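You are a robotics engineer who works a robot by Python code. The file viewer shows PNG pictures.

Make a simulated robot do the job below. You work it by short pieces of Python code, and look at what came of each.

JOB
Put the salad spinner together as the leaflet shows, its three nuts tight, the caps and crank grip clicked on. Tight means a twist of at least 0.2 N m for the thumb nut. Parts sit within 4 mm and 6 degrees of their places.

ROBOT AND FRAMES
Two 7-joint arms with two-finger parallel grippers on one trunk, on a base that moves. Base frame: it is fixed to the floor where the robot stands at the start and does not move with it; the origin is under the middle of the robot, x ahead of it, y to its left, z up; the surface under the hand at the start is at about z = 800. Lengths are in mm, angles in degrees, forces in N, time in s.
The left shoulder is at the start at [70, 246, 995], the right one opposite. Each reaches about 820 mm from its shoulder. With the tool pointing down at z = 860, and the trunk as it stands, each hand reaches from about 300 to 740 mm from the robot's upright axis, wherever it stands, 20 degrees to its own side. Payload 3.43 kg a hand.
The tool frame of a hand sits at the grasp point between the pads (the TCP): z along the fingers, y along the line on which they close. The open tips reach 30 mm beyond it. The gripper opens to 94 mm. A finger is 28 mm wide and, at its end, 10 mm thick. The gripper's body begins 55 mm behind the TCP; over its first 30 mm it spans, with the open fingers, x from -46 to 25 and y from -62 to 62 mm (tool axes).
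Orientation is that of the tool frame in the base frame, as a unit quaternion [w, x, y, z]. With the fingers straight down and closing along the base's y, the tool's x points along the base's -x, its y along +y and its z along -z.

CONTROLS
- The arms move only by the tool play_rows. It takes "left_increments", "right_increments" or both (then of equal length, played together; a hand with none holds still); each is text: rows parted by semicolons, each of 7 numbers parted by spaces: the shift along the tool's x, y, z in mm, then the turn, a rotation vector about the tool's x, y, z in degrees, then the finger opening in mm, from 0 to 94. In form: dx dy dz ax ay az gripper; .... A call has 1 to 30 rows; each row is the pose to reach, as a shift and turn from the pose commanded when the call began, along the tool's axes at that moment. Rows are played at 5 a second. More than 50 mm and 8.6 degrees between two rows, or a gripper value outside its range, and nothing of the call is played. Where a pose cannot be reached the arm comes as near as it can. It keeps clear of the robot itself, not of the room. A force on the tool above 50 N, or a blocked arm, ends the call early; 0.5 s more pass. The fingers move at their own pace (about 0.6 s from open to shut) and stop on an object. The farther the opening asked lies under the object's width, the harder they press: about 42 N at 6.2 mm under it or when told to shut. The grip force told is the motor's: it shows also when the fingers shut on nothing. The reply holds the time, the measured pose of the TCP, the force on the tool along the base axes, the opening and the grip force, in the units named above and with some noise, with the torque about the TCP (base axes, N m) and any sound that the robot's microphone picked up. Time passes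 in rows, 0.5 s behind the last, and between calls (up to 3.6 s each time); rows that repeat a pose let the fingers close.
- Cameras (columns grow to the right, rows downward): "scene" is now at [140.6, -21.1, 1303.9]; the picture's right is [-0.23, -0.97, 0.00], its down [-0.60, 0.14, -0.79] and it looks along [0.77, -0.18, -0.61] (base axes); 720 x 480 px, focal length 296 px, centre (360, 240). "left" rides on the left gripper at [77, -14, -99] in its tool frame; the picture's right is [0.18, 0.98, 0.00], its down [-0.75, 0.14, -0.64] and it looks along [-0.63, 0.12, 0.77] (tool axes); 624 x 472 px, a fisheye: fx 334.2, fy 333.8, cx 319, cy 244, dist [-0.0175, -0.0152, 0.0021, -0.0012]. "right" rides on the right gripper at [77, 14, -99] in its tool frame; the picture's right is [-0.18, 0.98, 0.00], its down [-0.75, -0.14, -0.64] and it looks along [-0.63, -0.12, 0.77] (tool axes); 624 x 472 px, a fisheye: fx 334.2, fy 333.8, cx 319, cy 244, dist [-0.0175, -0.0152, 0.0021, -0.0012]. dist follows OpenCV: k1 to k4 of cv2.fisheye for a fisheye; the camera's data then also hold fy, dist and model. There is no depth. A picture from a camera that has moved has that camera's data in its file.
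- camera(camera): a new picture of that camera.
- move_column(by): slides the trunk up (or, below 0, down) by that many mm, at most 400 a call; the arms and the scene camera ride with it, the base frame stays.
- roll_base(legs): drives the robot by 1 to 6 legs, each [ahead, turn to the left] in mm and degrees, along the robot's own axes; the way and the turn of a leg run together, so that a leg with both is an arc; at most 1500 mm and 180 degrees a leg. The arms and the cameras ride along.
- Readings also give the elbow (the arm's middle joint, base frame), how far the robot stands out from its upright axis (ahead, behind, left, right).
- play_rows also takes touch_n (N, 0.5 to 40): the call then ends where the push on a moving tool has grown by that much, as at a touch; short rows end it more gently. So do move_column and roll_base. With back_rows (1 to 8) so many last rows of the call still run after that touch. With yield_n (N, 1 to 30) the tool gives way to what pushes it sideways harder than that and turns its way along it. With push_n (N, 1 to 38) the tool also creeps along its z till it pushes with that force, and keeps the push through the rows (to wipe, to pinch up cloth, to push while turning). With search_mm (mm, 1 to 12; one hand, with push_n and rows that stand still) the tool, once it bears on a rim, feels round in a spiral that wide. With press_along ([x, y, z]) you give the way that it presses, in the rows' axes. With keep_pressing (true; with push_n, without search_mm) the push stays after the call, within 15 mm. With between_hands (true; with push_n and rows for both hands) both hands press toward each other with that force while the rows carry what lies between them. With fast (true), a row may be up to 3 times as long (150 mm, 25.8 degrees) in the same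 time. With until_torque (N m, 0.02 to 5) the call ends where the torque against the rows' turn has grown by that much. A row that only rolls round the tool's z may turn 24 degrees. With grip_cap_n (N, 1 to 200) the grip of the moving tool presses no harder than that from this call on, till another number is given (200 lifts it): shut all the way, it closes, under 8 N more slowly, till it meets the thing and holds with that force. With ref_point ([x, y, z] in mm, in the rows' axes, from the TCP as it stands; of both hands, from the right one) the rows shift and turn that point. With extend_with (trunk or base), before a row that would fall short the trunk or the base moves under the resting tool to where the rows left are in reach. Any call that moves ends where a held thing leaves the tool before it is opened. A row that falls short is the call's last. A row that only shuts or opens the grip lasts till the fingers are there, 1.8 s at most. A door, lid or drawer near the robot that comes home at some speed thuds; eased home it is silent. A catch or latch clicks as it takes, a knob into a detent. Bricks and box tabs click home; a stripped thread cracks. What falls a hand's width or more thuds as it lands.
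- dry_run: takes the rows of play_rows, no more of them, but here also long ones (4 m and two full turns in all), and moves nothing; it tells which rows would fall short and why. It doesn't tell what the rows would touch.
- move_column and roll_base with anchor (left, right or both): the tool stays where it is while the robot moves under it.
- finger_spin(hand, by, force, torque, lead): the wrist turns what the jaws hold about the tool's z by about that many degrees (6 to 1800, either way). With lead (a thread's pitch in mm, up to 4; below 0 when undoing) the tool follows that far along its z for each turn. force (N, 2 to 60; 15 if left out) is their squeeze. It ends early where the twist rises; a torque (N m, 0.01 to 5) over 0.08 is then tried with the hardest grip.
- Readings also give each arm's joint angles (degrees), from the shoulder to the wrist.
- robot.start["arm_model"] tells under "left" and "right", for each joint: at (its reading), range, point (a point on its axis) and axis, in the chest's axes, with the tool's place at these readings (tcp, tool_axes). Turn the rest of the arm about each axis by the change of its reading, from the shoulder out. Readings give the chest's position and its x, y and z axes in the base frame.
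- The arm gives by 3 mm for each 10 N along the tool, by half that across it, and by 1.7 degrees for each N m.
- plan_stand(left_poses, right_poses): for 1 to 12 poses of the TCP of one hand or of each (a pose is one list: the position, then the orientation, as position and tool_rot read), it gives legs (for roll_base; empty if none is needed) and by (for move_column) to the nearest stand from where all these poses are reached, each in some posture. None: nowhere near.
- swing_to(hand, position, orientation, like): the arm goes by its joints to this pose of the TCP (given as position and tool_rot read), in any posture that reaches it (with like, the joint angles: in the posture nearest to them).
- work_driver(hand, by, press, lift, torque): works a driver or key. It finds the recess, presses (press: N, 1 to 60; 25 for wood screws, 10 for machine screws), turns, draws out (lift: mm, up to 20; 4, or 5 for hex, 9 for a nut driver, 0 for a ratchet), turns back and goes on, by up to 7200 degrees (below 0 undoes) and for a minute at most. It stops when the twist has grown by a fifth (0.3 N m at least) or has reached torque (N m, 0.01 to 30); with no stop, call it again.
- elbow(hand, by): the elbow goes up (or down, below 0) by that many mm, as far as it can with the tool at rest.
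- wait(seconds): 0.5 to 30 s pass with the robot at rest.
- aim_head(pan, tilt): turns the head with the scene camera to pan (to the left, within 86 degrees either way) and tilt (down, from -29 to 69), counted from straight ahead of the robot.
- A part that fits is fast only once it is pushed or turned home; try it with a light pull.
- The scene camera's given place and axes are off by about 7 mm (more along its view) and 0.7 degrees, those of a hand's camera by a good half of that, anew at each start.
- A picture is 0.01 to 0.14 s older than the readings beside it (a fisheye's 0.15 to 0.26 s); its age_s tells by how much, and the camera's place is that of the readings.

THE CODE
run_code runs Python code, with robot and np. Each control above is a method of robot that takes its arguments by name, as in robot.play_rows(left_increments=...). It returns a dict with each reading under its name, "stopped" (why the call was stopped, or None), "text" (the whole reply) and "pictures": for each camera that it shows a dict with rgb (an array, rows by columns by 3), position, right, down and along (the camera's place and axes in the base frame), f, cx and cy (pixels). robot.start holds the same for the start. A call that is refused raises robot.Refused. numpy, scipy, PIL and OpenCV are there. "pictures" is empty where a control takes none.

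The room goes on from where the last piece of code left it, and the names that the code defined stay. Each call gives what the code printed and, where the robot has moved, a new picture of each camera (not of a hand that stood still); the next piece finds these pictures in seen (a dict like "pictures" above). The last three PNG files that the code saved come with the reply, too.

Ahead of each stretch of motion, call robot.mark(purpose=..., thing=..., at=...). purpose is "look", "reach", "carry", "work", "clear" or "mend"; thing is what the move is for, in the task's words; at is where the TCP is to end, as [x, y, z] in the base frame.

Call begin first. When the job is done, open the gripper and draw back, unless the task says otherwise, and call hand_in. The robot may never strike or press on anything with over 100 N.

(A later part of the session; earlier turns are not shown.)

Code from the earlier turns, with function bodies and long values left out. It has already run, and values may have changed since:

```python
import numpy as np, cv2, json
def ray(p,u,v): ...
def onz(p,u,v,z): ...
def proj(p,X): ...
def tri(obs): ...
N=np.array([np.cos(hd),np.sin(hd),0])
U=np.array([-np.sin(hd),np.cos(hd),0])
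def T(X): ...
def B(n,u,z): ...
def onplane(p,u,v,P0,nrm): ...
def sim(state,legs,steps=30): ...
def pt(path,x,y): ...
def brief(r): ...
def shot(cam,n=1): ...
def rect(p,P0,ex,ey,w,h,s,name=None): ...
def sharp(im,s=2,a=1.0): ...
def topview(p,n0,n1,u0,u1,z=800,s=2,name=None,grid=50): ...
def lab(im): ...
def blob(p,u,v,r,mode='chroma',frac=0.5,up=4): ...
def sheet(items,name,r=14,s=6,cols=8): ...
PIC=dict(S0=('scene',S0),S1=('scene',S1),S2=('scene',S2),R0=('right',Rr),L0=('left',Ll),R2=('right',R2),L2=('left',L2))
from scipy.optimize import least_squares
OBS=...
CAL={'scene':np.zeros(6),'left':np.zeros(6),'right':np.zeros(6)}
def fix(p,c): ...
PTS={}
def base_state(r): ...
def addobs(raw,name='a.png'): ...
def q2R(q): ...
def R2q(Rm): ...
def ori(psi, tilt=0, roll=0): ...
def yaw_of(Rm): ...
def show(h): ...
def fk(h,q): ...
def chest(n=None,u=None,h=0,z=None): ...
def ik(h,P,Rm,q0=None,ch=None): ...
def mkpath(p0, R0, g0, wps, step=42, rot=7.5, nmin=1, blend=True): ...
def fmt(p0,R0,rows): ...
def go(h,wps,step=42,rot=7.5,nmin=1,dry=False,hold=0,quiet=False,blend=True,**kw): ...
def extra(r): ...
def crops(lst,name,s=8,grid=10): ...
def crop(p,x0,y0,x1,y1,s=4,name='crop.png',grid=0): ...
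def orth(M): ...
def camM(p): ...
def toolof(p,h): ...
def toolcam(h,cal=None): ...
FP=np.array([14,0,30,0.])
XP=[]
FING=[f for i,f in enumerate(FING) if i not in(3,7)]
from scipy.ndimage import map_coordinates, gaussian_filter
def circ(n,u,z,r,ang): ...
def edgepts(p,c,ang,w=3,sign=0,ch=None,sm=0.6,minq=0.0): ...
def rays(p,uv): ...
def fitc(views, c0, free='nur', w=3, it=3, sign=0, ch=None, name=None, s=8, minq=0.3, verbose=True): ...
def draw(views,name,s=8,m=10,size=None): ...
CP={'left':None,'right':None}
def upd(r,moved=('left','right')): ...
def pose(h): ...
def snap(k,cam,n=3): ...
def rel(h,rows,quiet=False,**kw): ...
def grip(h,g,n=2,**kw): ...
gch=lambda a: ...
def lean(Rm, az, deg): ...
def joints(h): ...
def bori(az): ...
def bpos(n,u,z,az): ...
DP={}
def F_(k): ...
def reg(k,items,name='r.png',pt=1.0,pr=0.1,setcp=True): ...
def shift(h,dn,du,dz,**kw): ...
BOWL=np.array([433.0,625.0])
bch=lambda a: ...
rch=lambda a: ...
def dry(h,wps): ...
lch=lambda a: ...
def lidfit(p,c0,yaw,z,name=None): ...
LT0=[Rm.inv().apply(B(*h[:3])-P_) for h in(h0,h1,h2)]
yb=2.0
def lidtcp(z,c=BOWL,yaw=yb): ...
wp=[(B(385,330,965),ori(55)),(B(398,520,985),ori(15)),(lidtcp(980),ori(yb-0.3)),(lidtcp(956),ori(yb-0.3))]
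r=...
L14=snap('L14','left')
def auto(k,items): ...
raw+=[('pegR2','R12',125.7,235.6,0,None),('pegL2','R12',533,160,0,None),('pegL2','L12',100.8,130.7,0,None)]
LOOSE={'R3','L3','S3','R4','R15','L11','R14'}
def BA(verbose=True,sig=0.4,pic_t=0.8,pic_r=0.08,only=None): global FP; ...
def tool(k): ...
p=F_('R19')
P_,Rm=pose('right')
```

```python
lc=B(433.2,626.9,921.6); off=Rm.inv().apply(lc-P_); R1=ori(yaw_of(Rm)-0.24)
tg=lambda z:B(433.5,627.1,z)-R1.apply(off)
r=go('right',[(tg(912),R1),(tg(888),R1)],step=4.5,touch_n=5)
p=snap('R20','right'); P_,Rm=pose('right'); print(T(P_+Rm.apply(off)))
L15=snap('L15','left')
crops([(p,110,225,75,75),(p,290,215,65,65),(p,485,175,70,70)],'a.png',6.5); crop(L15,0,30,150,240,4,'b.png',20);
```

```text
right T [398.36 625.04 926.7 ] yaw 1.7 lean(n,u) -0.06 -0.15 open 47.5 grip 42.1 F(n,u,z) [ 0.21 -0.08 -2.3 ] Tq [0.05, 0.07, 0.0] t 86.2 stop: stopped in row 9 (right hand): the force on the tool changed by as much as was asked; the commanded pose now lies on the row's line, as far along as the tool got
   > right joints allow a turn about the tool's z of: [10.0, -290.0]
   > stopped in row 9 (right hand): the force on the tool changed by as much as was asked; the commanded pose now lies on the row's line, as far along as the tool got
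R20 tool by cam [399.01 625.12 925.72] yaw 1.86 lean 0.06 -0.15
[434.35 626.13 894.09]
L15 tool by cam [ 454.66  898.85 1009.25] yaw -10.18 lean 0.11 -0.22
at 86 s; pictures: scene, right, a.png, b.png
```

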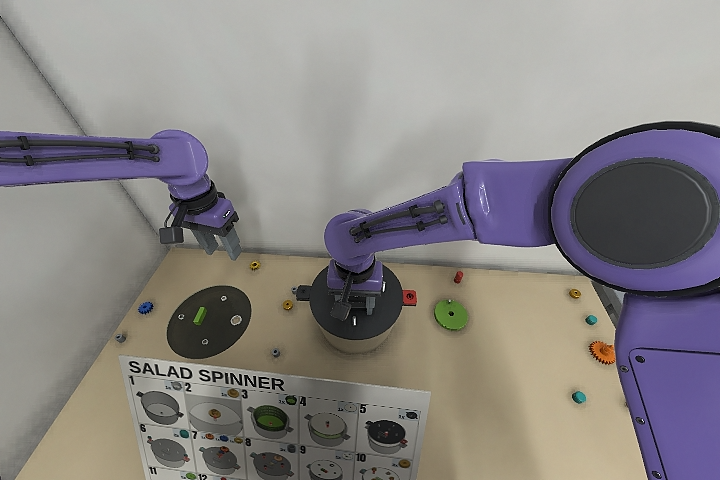

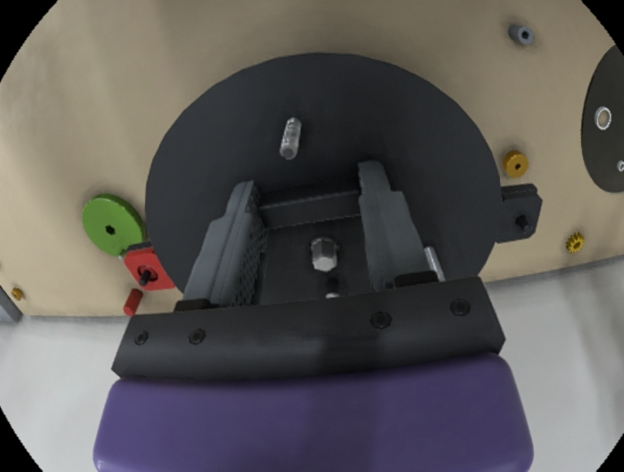

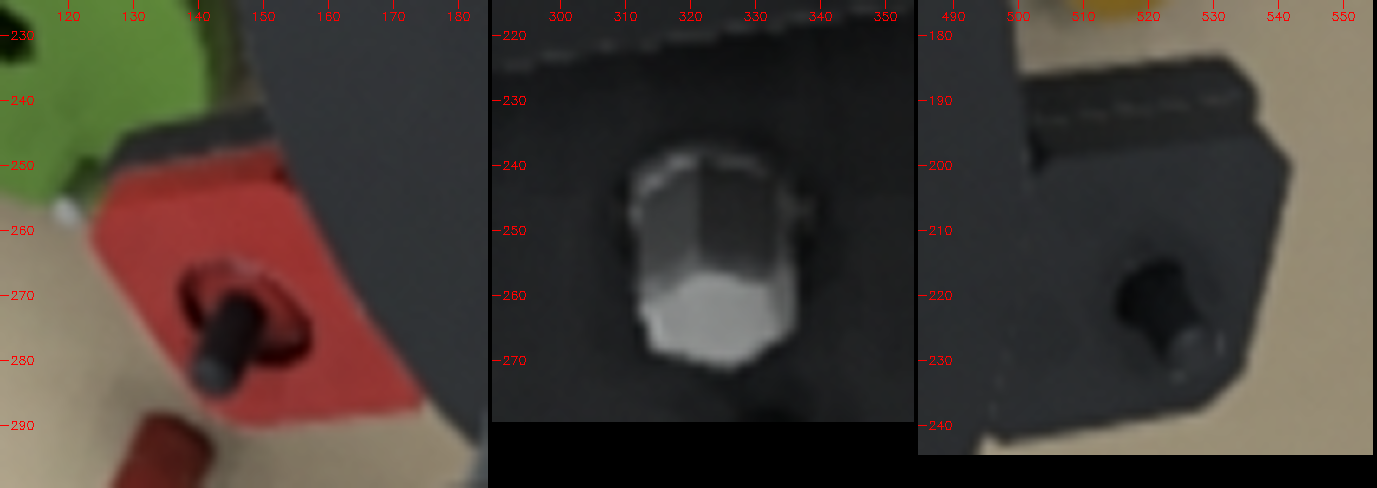

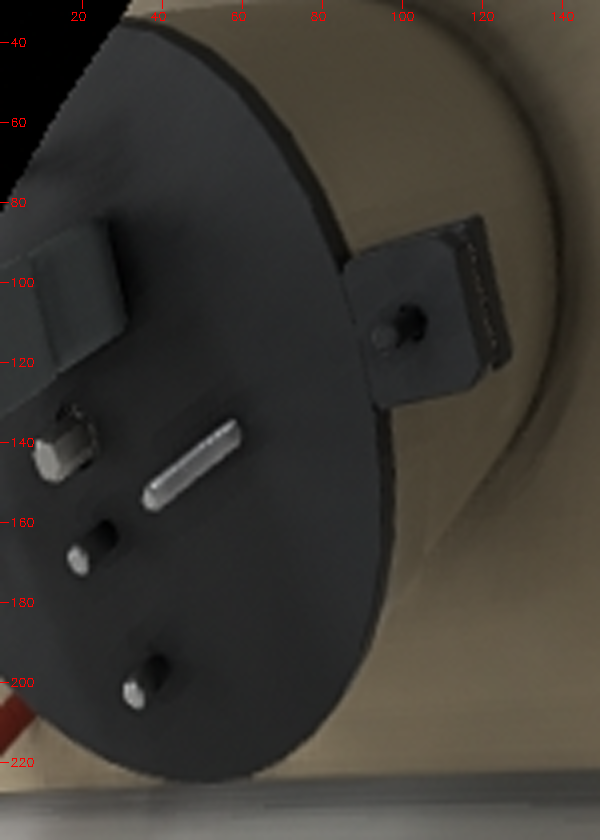

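```python
def hull(p,c,m=72):
    n,u,z0,z1,r=c; a=np.arange(0,360,360/m); A=np.vstack([proj(p,circ(n,u,z0,r,a)),proj(p,circ(n,u,z1,r,a))])
    from scipy.spatial import ConvexHull
    return A[ConvexHull(A).vertices]
def sdist(H,pts):
    E=np.roll(H,-1,0)-H; L=np.linalg.norm(E,axis=1); k=L>1e-6; nn=np.stack([E[k,1],-E[k,0]],1)/L[k,None]
    return np.max(np.einsum('pkj,kj->pk',pts[:,None]-H[k][None],nn),1)
def hulledges(p,H,w,ch,sign,keep=None,ds=1.5):
    im=gaussian_filter(ch(np.asarray(p['rgb']).astype(float)),0.6)
    Hc=np.vstack([H,H[:1]]); s=np.concatenate([[0],np.cumsum(np.linalg.norm(np.diff(Hc,axis=0),axis=1))]); ss=np.arange(0,s[-1],min(ds,s[-1]/40))
    f=lambda x:np.stack([np.interp(x%s[-1],s,Hc[:,k]) for k in(0,1)],1)
    a=f(ss); t=f(ss+1)-f(ss-1); t/=np.linalg.norm(t,axis=1)[:,None]; nn=np.stack([t[:,1],-t[:,0]],1)
    q=np.arange(-w-1,w+1.01,.25); Q=a[:,None]+q[None,:,None]*nn[:,None]; V=map_coordinates(im,[Q[...,1],Q[...,0]],order=3,mode='nearest'); g=sign*(V[:,4:]-V[:,:-4]); q2=q[2:-2]; out=[];gs=[]
    for i in range(len(a)):
        j=int(np.argmax(g[i]))
        if 0<j<len(q2)-1 and g[i,j]>0 and (keep is None or keep(a[i],nn[i])):
            d=(g[i,j-1]-g[i,j+1])/(2*(g[i,j-1]-2*g[i,j]+g[i,j+1])-1e-9); out.append(a[i]+nn[i]*(q2[j]+.25*d)); gs.append(g[i,j])
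    gs=np.array(gs); return np.array(out)[gs>0.25*np.median(gs)]
def fitcyl(ps,c0,free,ch,sign=-1,w=4,it=3,keep=None,name=None,s=10,verbose=True):
    c=np.array(c0,float); fi=['nubtr'.index(k) for k in free]
    for k in range(it):
        E=[(p,hulledges(p,hull(p,c),w if k==0 else max(1.5,w/2),ch,sign,keep)) for p in ps]
        def f(x):
            cc=c.copy(); cc[fi]=x; return np.concatenate([sdist(hull(p,cc),e) for p,e in E])
        so=least_squares(f,c[fi],loss='cauchy',f_scale=0.3,diff_step=1e-5); c[fi]=so.x
    if verbose: print('cyl',c.round(2),'mad %.2f'%np.median(np.abs(so.fun)),len(so.fun))
    if name: draw([(p,[(c[0],c[1],c[2],c[4]),(c[0],c[1],c[3],c[4])],e) for p,e in E],name,s)
    return c
def chroma(col):
    # channel: how much a pixel's chromaticity is like col rather than the table's
    tb=np.array([180,165,135.]); a=np.array(col,float); v=a/a.sum()-tb/tb.sum(); v/=v@v
    return lambda im:100*((im/(im.sum(-1,keepdims=True)+6)-tb/tb.sum())@v)
tch=lambda a:(a[...,1]+a[...,2])/2-a[...,0]*1.0
robot.mark(purpose='clear',thing='lid',at=list(B(398,625,975)))
r=grip('right',60,1,quiet=True)
r=go('right',[(B(398.5,625,978),ori(2),60)],step=30,quiet=True,hold=1)
p=snap('R21','right')
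robot.mark(purpose='reach',thing='teal cap',at=list(B(298.5,154,811)))
r=go('right',[(B(385,520,985),ori(5),50),(B(310,200,915),ori(8),38),(B(298.5,154,880),ori(8),36),(B(298.5,154,855),ori(8),36)],hold=1); joints('right')
p=snap('R22','right')
c=fitcyl([p,F_('R6'),F_('R16'),F_('R18')][:1]+[F_('R16')],(298.5,154,779,794,9.3),'nutr',tch,name='a.png')
c=fitcyl([p],c,'nutr',tch)
crop(F_('R21'),130,90,560,300,3,'b.png',20);
```

```text
R21 tool by cam [399.22 625.49 976.65] yaw 2.08 lean 0.07 -0.27
right T [297.83 153.51 856.2 ] yaw 8.3 lean(n,u) 0.16 0.20 open 36.1 grip 0.0 F(n,u,z) [-0.01 -0.28  0.3 ] Tq [0.03, -0.02, -0.03] t 91.6 stop: None
   > right joints allow a turn about the tool's z of: [250.0, -200.0]
right q [156.5, 40.8, -25.3, 122.9, -48.1, -30.6, 9.9] elbow [ 132.  145. 1339.] wrist [ 296.  153. 1045.] stands [564.0, 272.0, 491.0, 518.0] chest [ -48.7  591.  1154.6]
R22 tool by cam [298.35 153.25 856.98] yaw 8.41 lean 0.21 0.26
cyl [298.97 153.11 779.   792.35   9.7 ] mad 0.35 158
cyl [298.93 153.05 779.   792.56   9.65] mad 0.14 79
at 92 s; pictures: scene, right, a.png, b.png
```

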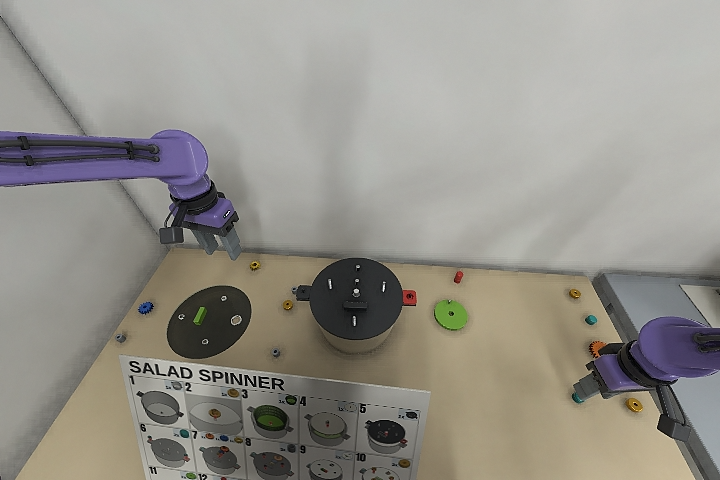

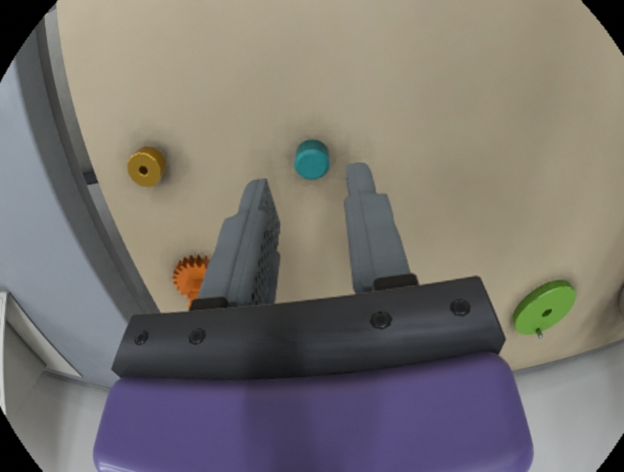

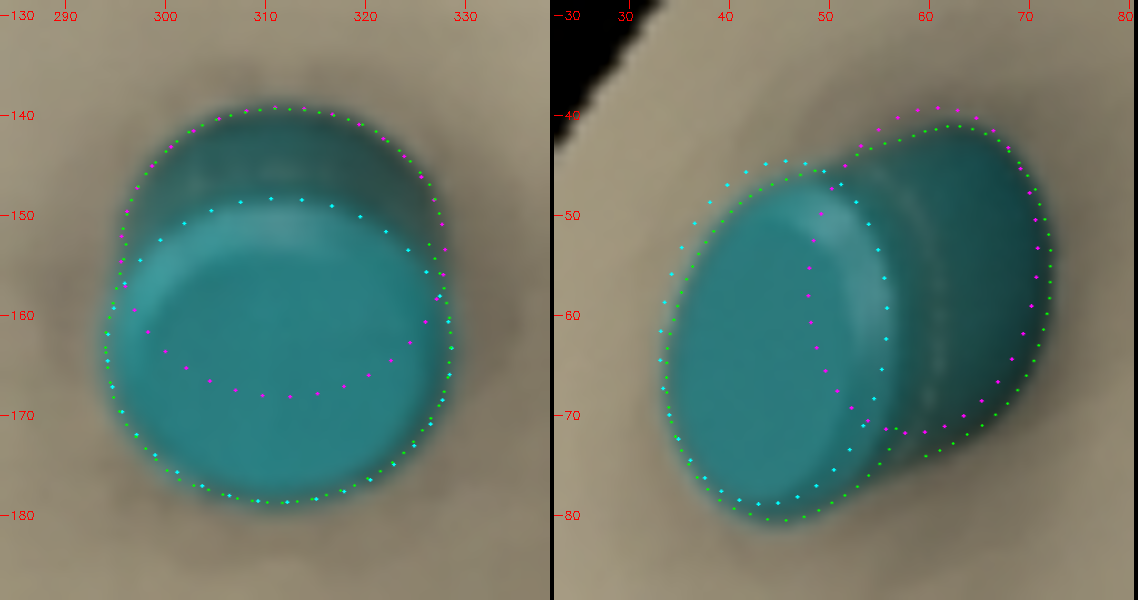

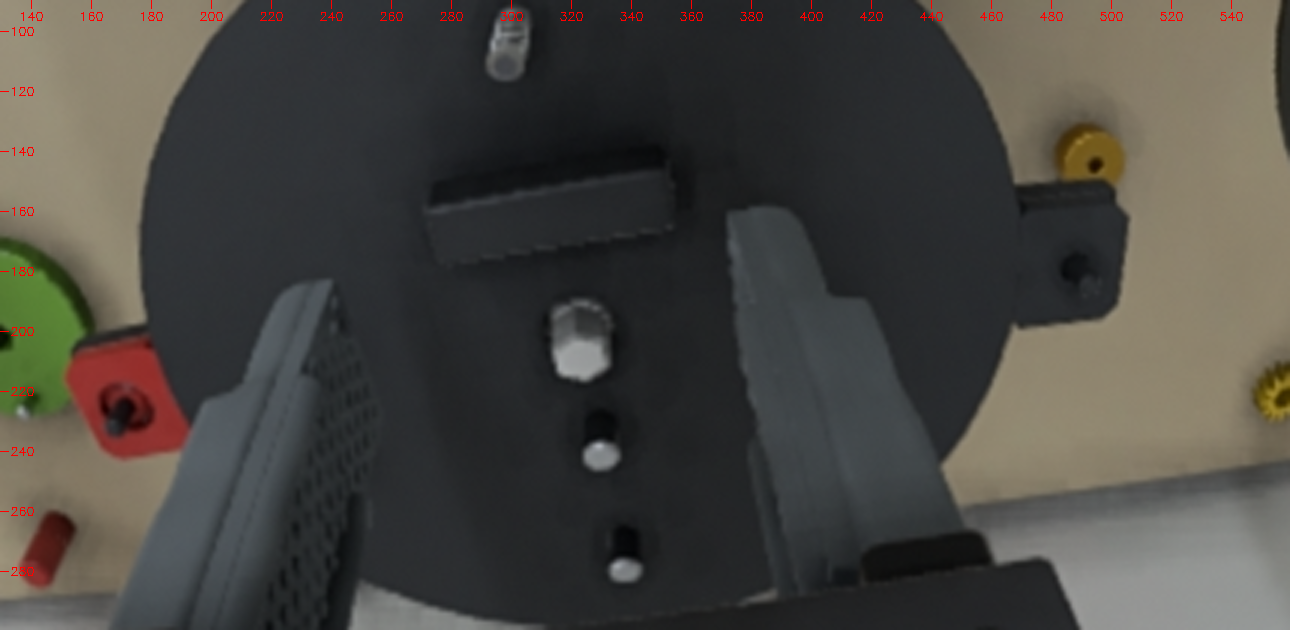

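```python
def pick(h,c,z,op,k,yaw=None,step=24,Rg=None,g=0):
    P_,Rm=pose(h); Rg=Rg if Rg is not None else (Rm if yaw is None else ori(yaw))
    go(h,[(B(c[0],c[1],z),Rg,op)],step=step,quiet=True); grip(h,g,1); return snap(k,h)
p=pick('right',c,812,32,'R23'); P_,Rm=pose('right')
ch_=fitcyl([p],(c[0],c[1],779,792.5,9.65),'nu',tch,keep=lambda a,n:abs(n[1])>0.75,name='a.png',s=12)
CAPT=Rm.inv().apply(B(*ch_[:3])-P_); print('cap base in tool',CAPT)
```

```text
right T [299.14 151.19 810.6 ] yaw 8.3 lean(n,u) 0.16 0.20 open 18.9 grip 41.8 F(n,u,z) [0.37 0.34 0.8 ] Tq [-0.01, 0.02, -0.01] t 93.4 stop: None
   > right joints allow a turn about the tool's z of: [260.0, -200.0]
R23 tool by cam [299.99 152.28 809.51] yaw 8.34 lean 0.16 0.25
cyl [299.21 152.28 779.   792.5    9.65] mad 0.08 42
cap base in tool [ 0.88 -0.02 30.51]
at 93 s; pictures: scene, right, a.png
```

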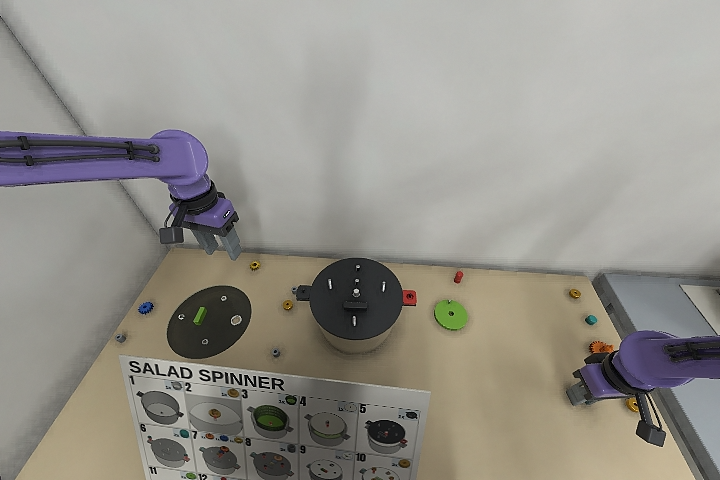

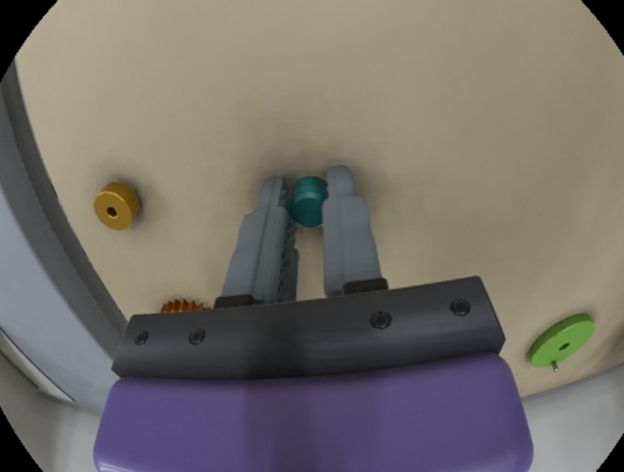

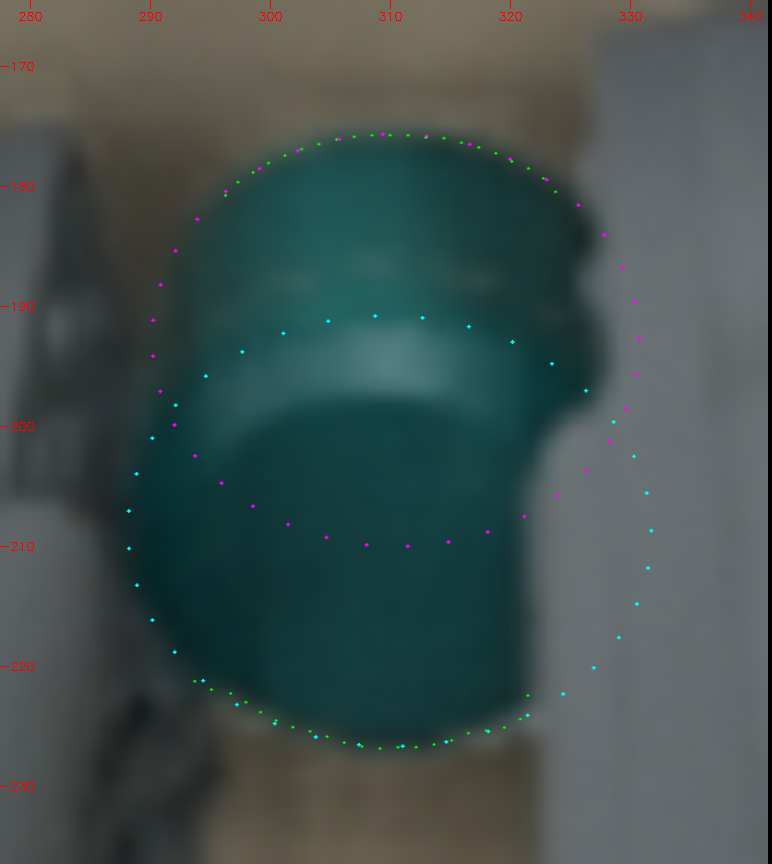

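```python
CAPT=np.array([0.5,0,31.2])
PEGR=np.array([437.6,511.3]); PEGL=np.array([429.2,742.6])
robot.mark(purpose='carry',thing='teal cap',at=list(B(*PEGR,925)))
r=go('right',[(B(305,162,860),ori(8)),(B(400,400,985),ori(12)),(B(*PEGR,990),ori(15)),(B(*PEGR,964),ori(15))],hold=1); joints('right')
p=snap('R24','right'); crop(p,275,120,345,200,10,'a.png',10);
```

```text
right T [438.95 511.49 962.9 ] yaw 14.9 lean(n,u) -0.05 -0.16 open 18.9 grip 42.5 F(n,u,z) [ 0.32 -0.65 -0.1 ] Tq [0.0, 0.0, 0.03] t 96.8 stop: None
   > right joints allow a turn about the tool's z of: [80.0, -290.0]
right q [140.2, 1.3, 28.3, 99.8, -11.1, -55.3, 39.8] elbow [ 229.  354. 1363.] wrist [ 438.  513. 1153.] stands [564.0, 272.0, 491.0, 310.0] chest [ -48.4  591.4 1154.6]
R24 tool by cam [439.12 511.76 963.47] yaw 14.97 lean -0.09 -0.09
at 97 s; pictures: scene, right, a.png
```

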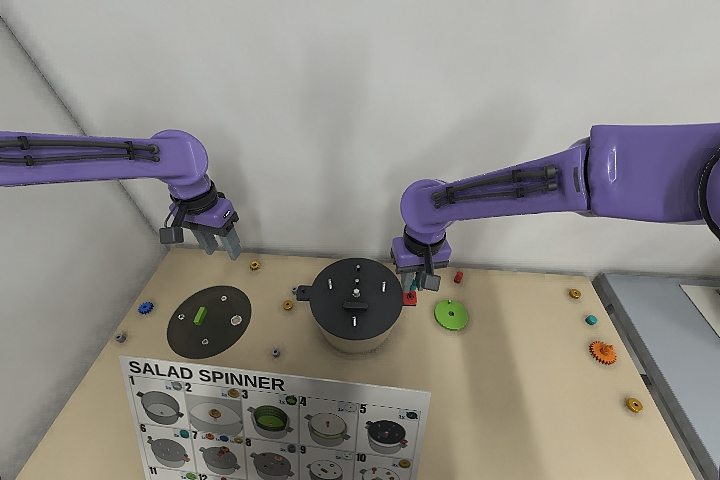

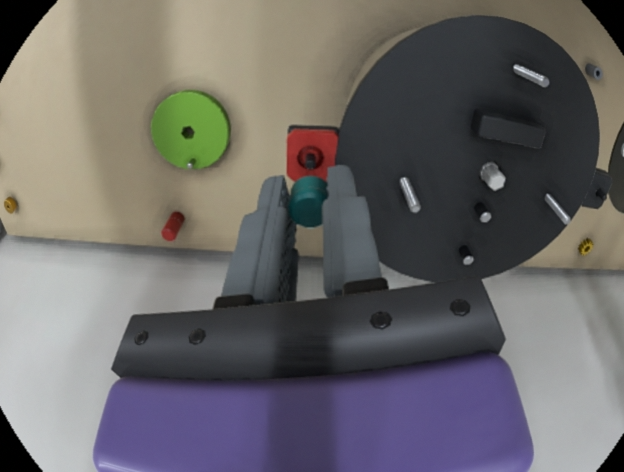

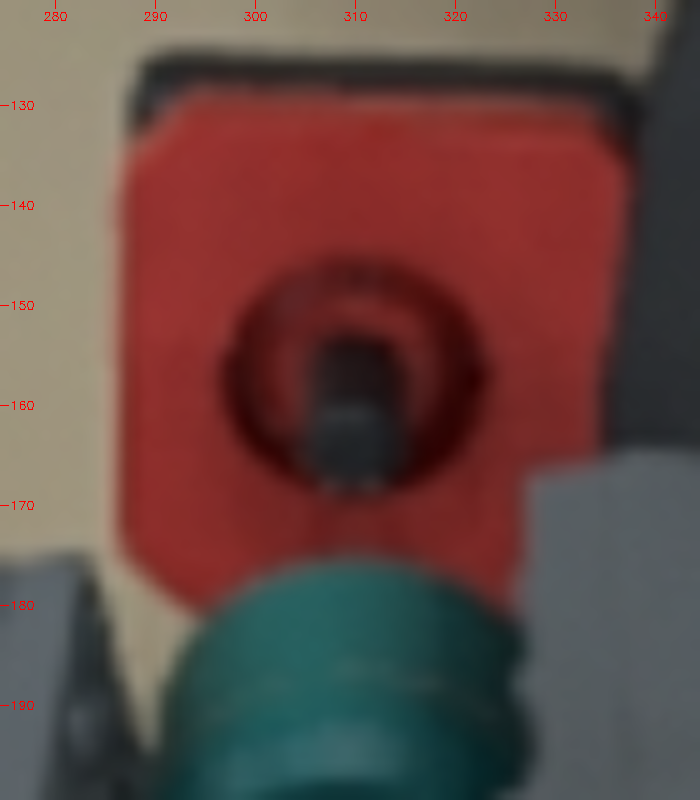

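```python
S8=snap('S8','scene'); L16=snap('L16','left')
crops([(p,392,168,40,52),(p,470,155,36,75),(p,452,240,30,32),(p,505,55,50,40),(p,538,188,40,44)],'a.png',7)
crops([(F_('R21'),285,85,30,40),(F_('R21'),308,185,40,105),(F_('R21'),158,212,30,30),(F_('R21'),476,166,30,30)],'b.png',8)
crop(L16,0,20,130,230,5,'c.png',10);
```

```text
L16 tool by cam [ 454.78  899.05 1009.38] yaw -10.18 lean 0.13 -0.23
at 97 s; pictures: a.png, b.png, c.png
```

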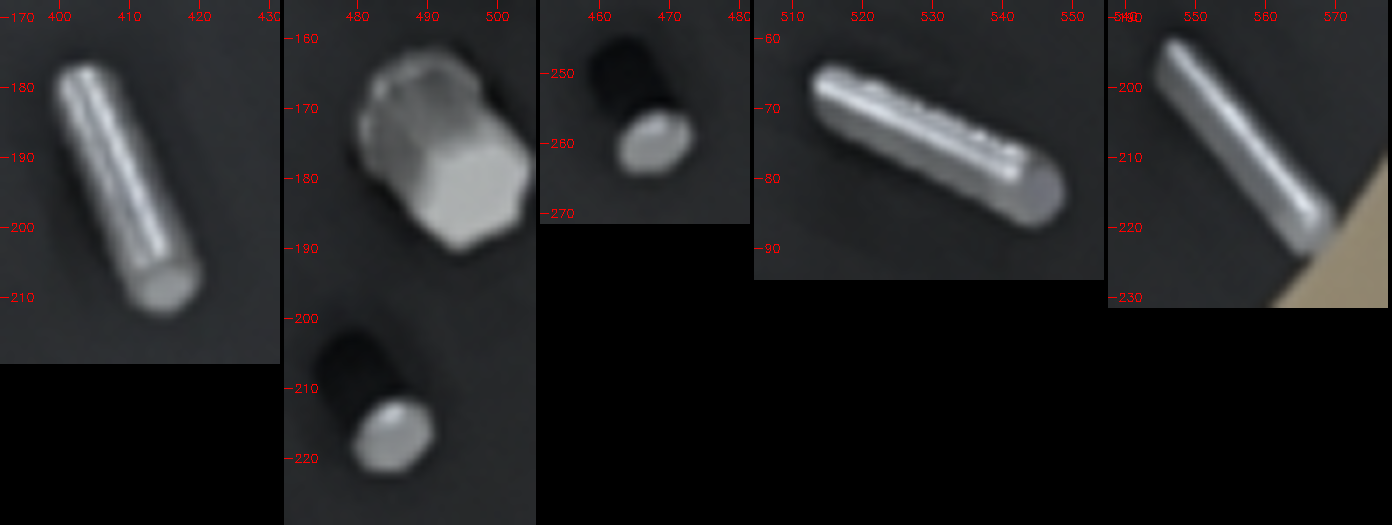

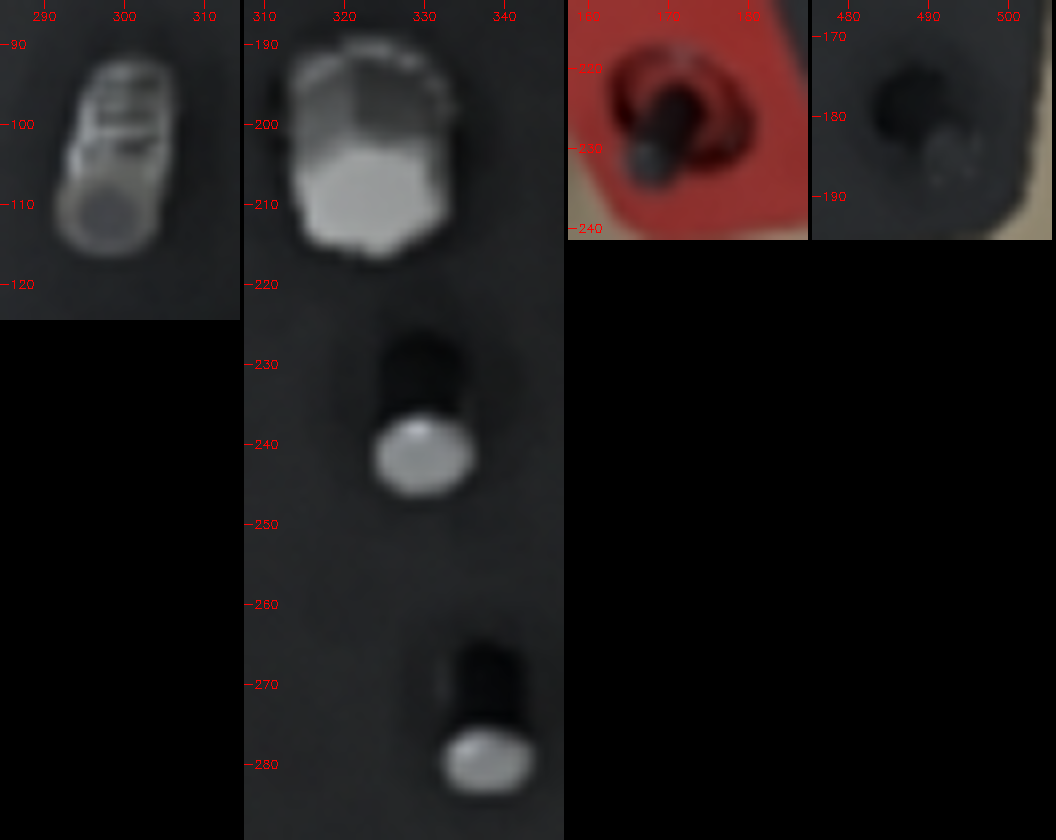

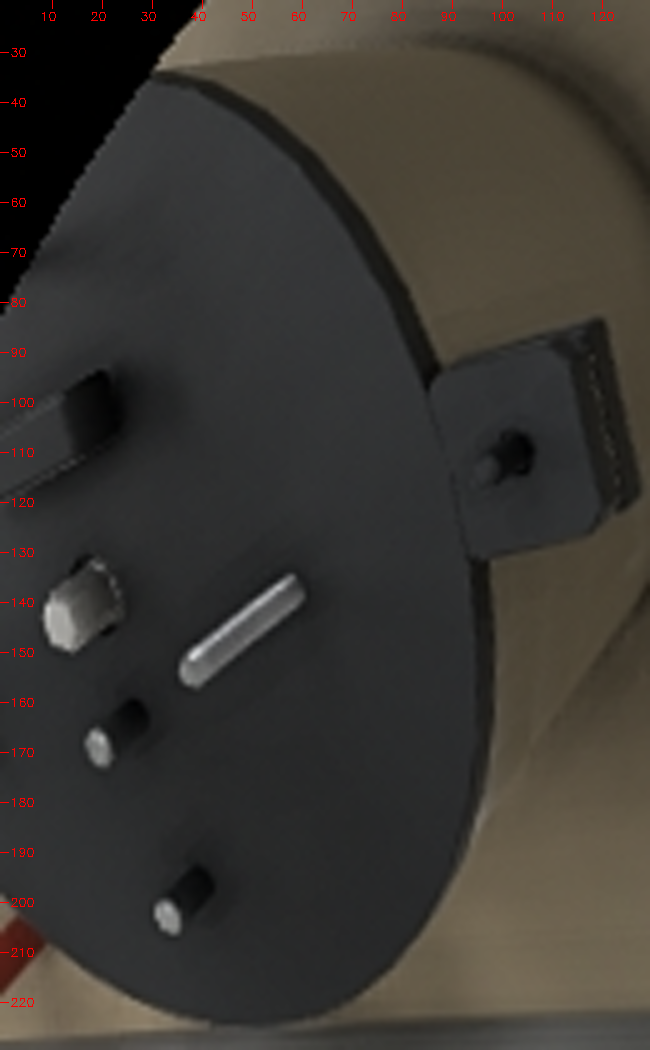

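```python
raw=[('post1','R24',485,217,0,None),('post2','R24',467.7,260,0,None),('hex','R24',496.5,182,0,None),('stR','R24',415.2,208.8,0,None),('stN','R24',545.3,82.2,0,None),('stL','R24',567,221.3,0,None),('pegR3','R24',309.8,164.5,0,None),
('post1','R21',329.9,241.6,0,None),('post2','R21',337.9,279.7,0,None),('hex','R21',323.3,209.5,0,None),('stN','R21',297.9,111.3,0,None),('pegR3','R21',168,231.8,0,None),('pegL3','R21',492.8,185.3,0,None),
('post1','L16',19.2,169.3,0,None),('post2','L16',33,203,0,None),('hex','L16',12,144.5,0,None),('stL','L16',37.3,154.3,0,None),('pegL3','L16',96.3,114,0,None)]
raw+=auto('R24',[('ghole',10,'dark'),('red',20,'chroma'),('nut2',11,'all'),('yellow',12,'all'),('sp3',13,'chroma')])+auto('R21',[('ghole',7,'dark'),('red',17,'chroma'),('yellow',14,'all'),('sp3',16,'chroma'),('cvB',14,'light'),('nut2',9,'all')])
raw+=auto('L16',[('yellow',18,'all'),('nut3',18,'all'),('sp1',13,'chroma'),('cvB',18,'light'),('cvF',10,'light'),('cvL',9,'light'),('blue',18,'chroma'),('sp2',13,'chroma')])
addobs(raw); BA(only=['post1','post2','hex','stN','stL','pegR3','pegL3'])
p=F_('R24'); CP['right']=tool('R24'); P_,Rm=pose('right'); print(T(P_))
zl=T(PTS['stN'])[2]; PTS['stR']=onz(p,415.2,208.8,zl); print('stR',T(PTS['stR']))
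X=onz(p,309.8,164.5,PTS['pegR3'][2]); print('peg in tool',Rm.inv().apply(X-P_),'cap',CAPT)
ch2=fitcyl([p],(*T(P_+Rm.apply(CAPT))[:2],T(P_)[2]-31.2,T(P_)[2]-17.7,9.65),'nu',tch,keep=lambda a,n:abs(n[1])>0.75); print(Rm.inv().apply(B(*ch2[:3])-P_))
```

```text
scene [5.81, -0.68, 1.4, 0.4, 0.55, -0.18] sd [1.2, 1.42, 1.2, 0.1, 0.08, 0.07]
left [2.02, 2.47, 2.13, 0.05, 0.43, 0.18] sd [0.28, 0.51, 0.96, 0.1, 0.08, 0.06]
right [3.58, -0.91, -8.38, -0.31, 0.14, -0.19] sd [0.27, 0.52, 0.97, 0.1, 0.07, 0.05]
finger [13.48  0.15 29.99  0.07] res 0.37 rms 0.18
hex [434.6 626.5 905.2] sd [0.5 0.5 1.1] maxres 0.2
pegL3 [429.5 741.9 903.4] sd [0.5 0.5 1.1] maxres 0.2
pegR3 [438.6 510.9 902. ] sd [0.5 0.7 1.3] maxres 0.3
post1 [460.6 627.4 906.6] sd [0.6 0.5 1.1] maxres 0.2
post2 [498.9 628.8 906.6] sd [0.6 0.6 1.1] maxres 0.2
stL [444.1 684.4 924.4] sd [0.6 0.6 1.1] maxres 0.1
stN [362.5 624.  924.3] sd [0.5 0.5 1.1] maxres 0.1
[438.57 512.38 965.48]
stR [448.49 569.29 924.33]
peg in tool [ 0.02 -1.33 63.53] cap [ 0.5  0.  31.2]
cyl [438.13 511.83 934.28 947.78   9.65] mad 0.31 42
[ 0.49 -0.36 31.2 ]
at 97 s; pictures: a.png
```

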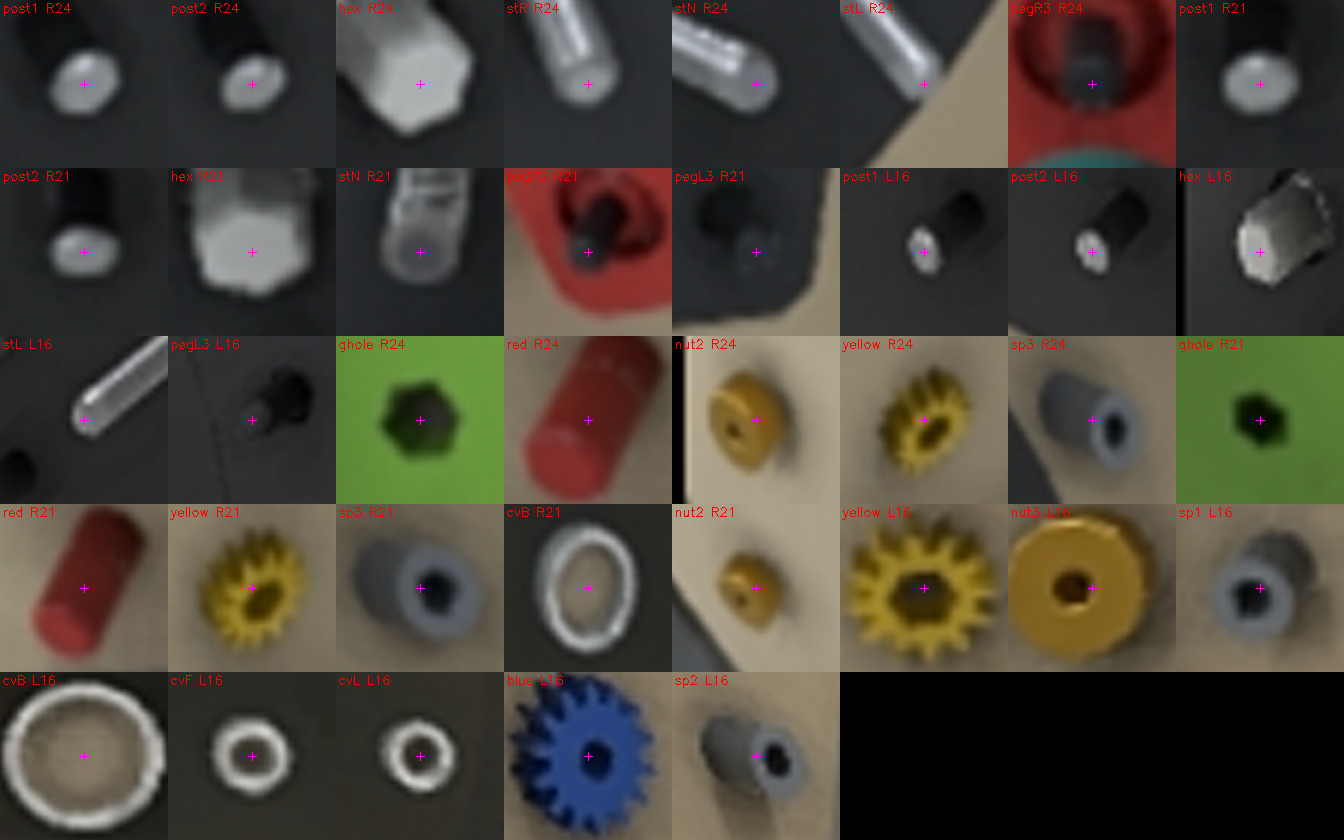

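```python
r=rel('right',[[0,-0.7,10,0,0,0,0],[0,-1.1,20,0,0,0,0],[0,-1.1,25,0,0,0,0]],quiet=True)
r=rel('right',[[0,0,z,0,0,0,0] for z in(3,6,9,12,15,18)],touch_n=5)
p=snap('R25','right'); crop(p,265,140,355,240,8,'a.png',10);
```

```text
right T [436.99 510.52 934.5 ] yaw 14.9 lean(n,u) 0.01 -0.26 open 18.9 grip 42.1 F(n,u,z) [ 1.1  -0.62 -0.1 ] Tq [0.0, 0.0, 0.02] t 99.1 stop: stopped in row 4 (right hand): the force on the tool changed by as much as was asked; the commanded pose now lies on the row's line, as far along as the tool got
   > right joints allow a turn about the tool's z of: [80.0, -260.0]
   > stopped in row 4 (right hand): the force on the tool changed by as much as was asked; the commanded pose now lies on the row's line, as far along as the tool got
R25 tool by cam [439.12 511.29 934.22] yaw 14.91 lean -0.05 -0.20
at 99 s; pictures: scene, right, a.png
```

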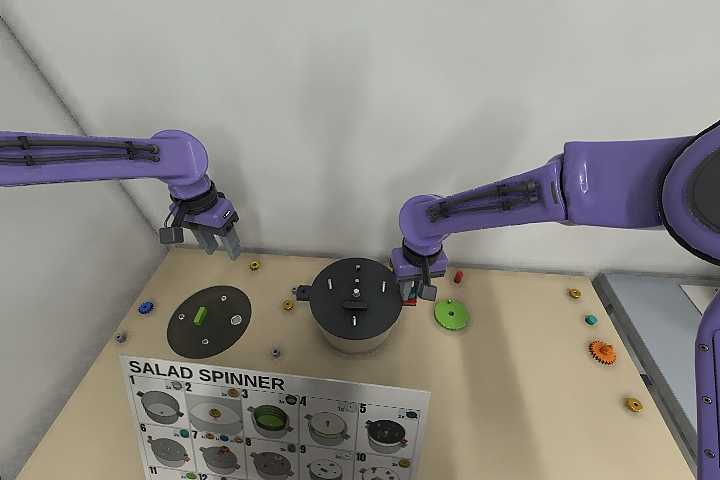

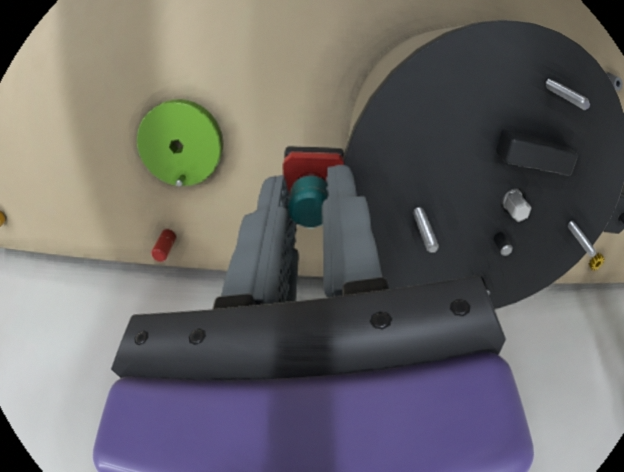

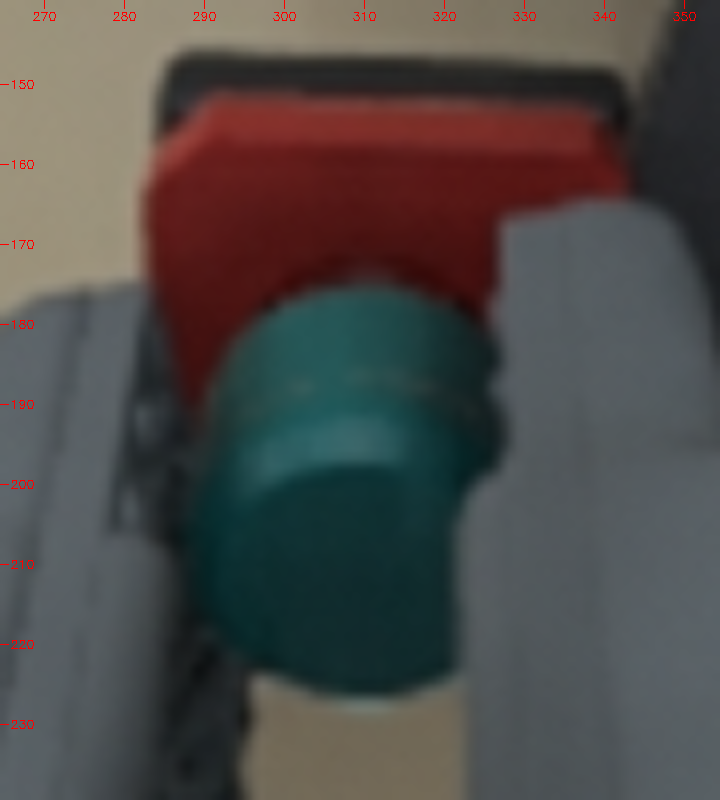

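```python
crops([(p,405,200,42,60),(p,495,182,42,80),(p,540,72,55,45),(p,562,215,42,50)],'a.png',7)
for nm in('stR','hex','post1','stN','stL','pegR3'): print(nm,proj(p,PTS[nm]))
P_,Rm=pose('right')
c=fitc([(p,[(150,235)])],(438.6,511,893.7,7.55),'nu',w=2.5,sign=1,ch=lambda a:a[...,0]-a[...,1],name='b.png',s=14); print(Rm.inv().apply(B(*c[:3])-P_))
c=fitc([(F_('R24'),None)],(438.6,511,893.7,7.55),'nur',w=2.5,sign=1,ch=lambda a:a[...,0]-a[...,1])
```

```text
stR [432.12 245.42]
hex [520.52 210.23]
post1 [505.57 247.47]
stN [584.09 102.06]
stL [591.51 251.28]
pegR3 [310.51 192.21]
circle [441.41 510.2  893.7    7.55] mad px 0.32 n 22
[-2.   -1.51 40.52]
circle [438.16 510.8  893.7    7.68] mad px 0.14 n 90
at 99 s; pictures: a.png, b.png
```

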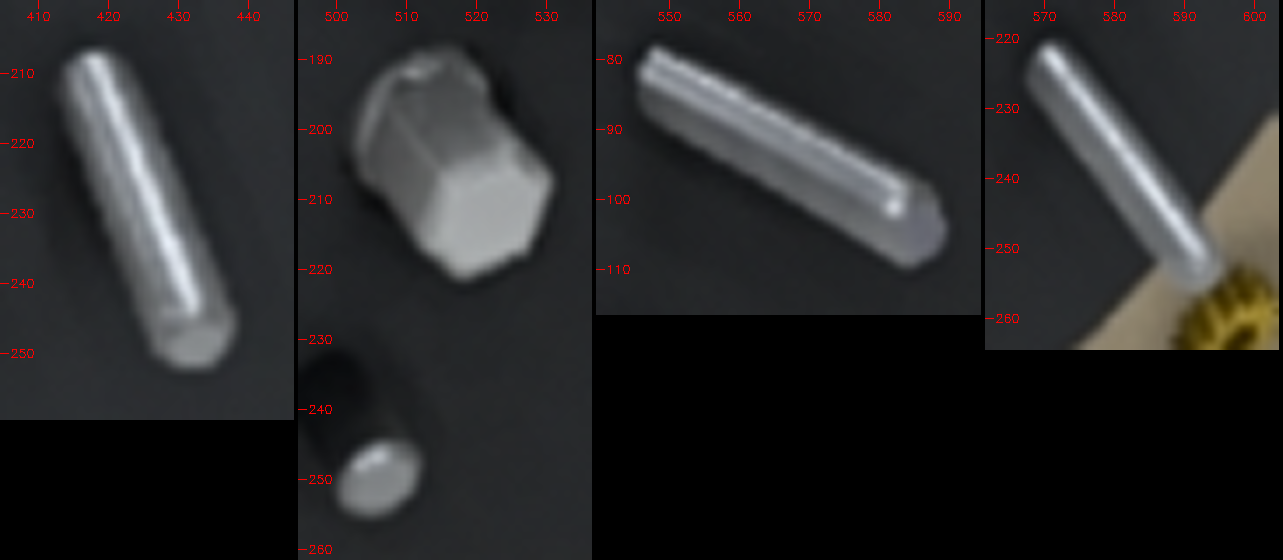

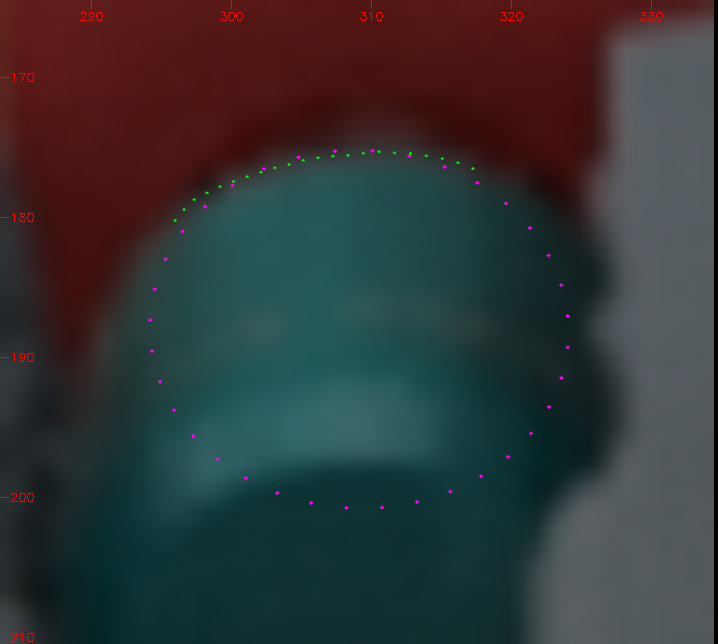

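```python
p=reg('R25',[('stR',0,None,(432.5,248.5)),('hex',0,None,(521.5,212.5)),('post1',0,None,(506.2,250.2)),('stN',0,None,(586,104.3)),('stL',0,None,(592.5,253.5))],name=None,pt=1.5)
P_,Rm=pose('right'); print('peg in tool',Rm.inv().apply(PTS['pegR3']-P_)); print(T(onz(p,310,170.8,893.7)))
```

```text
reg R25 before {'stR': [-0.4, -3.1], 'hex': [-1.0, -2.3], 'post1': [-0.6, -2.7], 'stN': [-1.9, -2.2], 'stL': [-1.0, -2.2]} after 0.3
  tool [438.6  511.24 932.7 ] shift [-0.52 -0.05 -1.52]
peg in tool [-0.03 -0.22 30.74]
[430.03 509.92 893.7 ]
at 99 s; pictures: none, as the robot has not moved
```

```python
robot.mark(purpose='work',thing='teal cap',at=list(B(438.6,511,925)))
r=rel('right',[[-0.4,-0.1,0,0,0,0,0]]*7,push_n=12)
p=snap('R26','right'); crop(p,265,140,355,240,8,'a.png',10);
```

```text
right T [438.46 510.24 926.6 ] yaw 14.9 lean(n,u) 0.21 -0.15 open 18.9 grip 42.4 F(n,u,z) [-1.86  1.01  9.6 ] Tq [-0.08, 0.0, 0.02] t 100.6 stop: None
   > right joints allow a turn about the tool's z of: [70.0, -250.0]
   > heard: snap
R26 tool by cam [438.71 511.   926.8 ] yaw 14.89 lean 0.17 -0.33
at 101 s; pictures: scene, right, a.png
```

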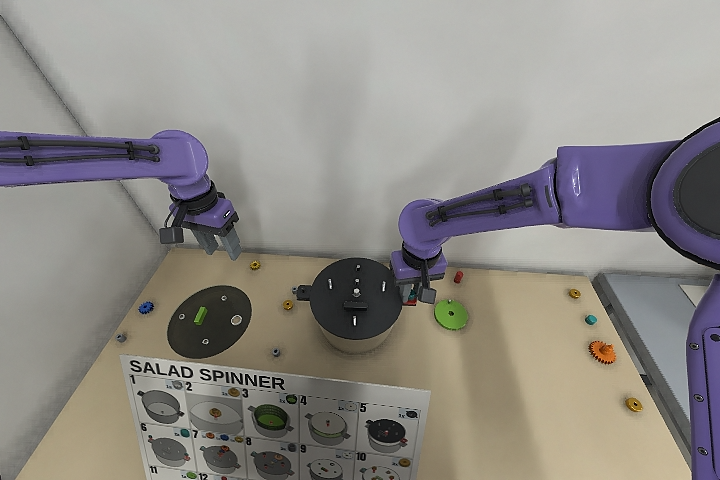

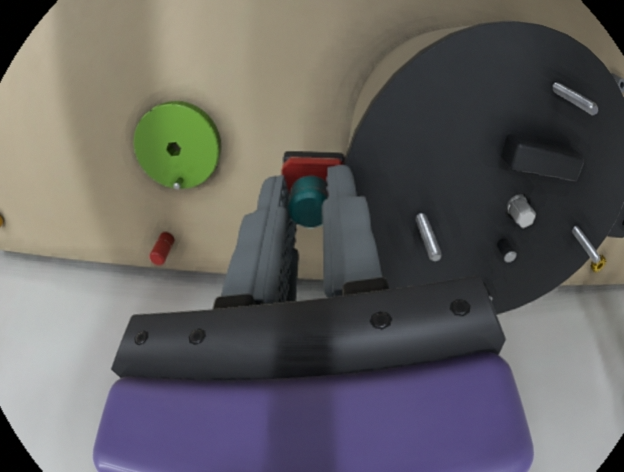

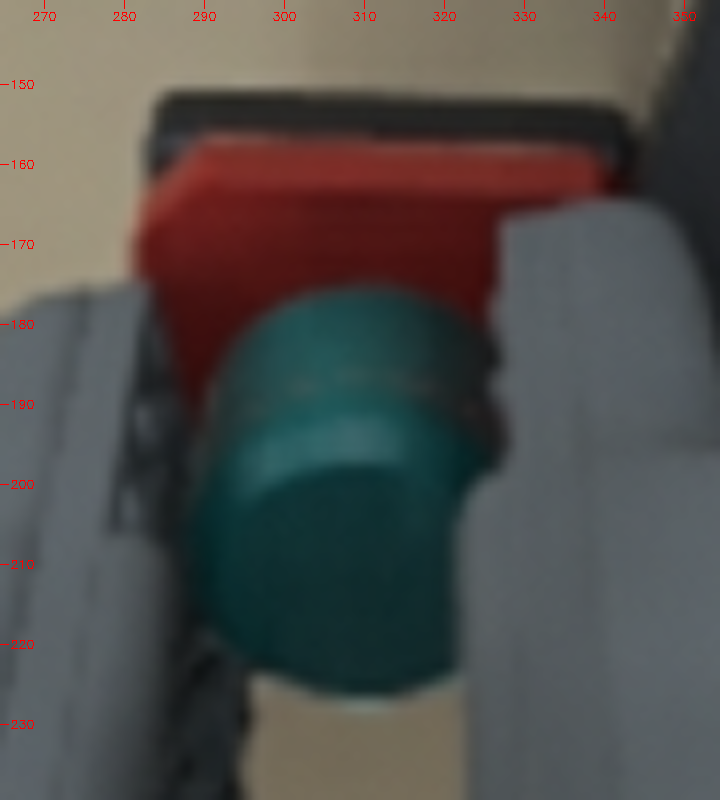

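```python
r=rel('right',[[0,0,-2.5,0,0,0,0]]+[[0,0,-4.2,0,0,0,0]]*4)
p=snap('R27','right'); crop(p,265,140,355,240,8,'a.png',10);
```

```text
right T [438.46 510.24 926.6 ] yaw 14.9 lean(n,u) 0.16 -0.30 open 18.9 grip 42.2 F(n,u,z) [-0.18  0.79 -1.3 ] Tq [-0.09, -0.07, 0.03] t 101.7 stop: None
   > right joints allow a turn about the tool's z of: [70.0, -260.0]
R27 tool by cam [438.8  511.07 926.8 ] yaw 14.92 lean 0.10 -0.35
at 102 s; pictures: scene, a.png
```

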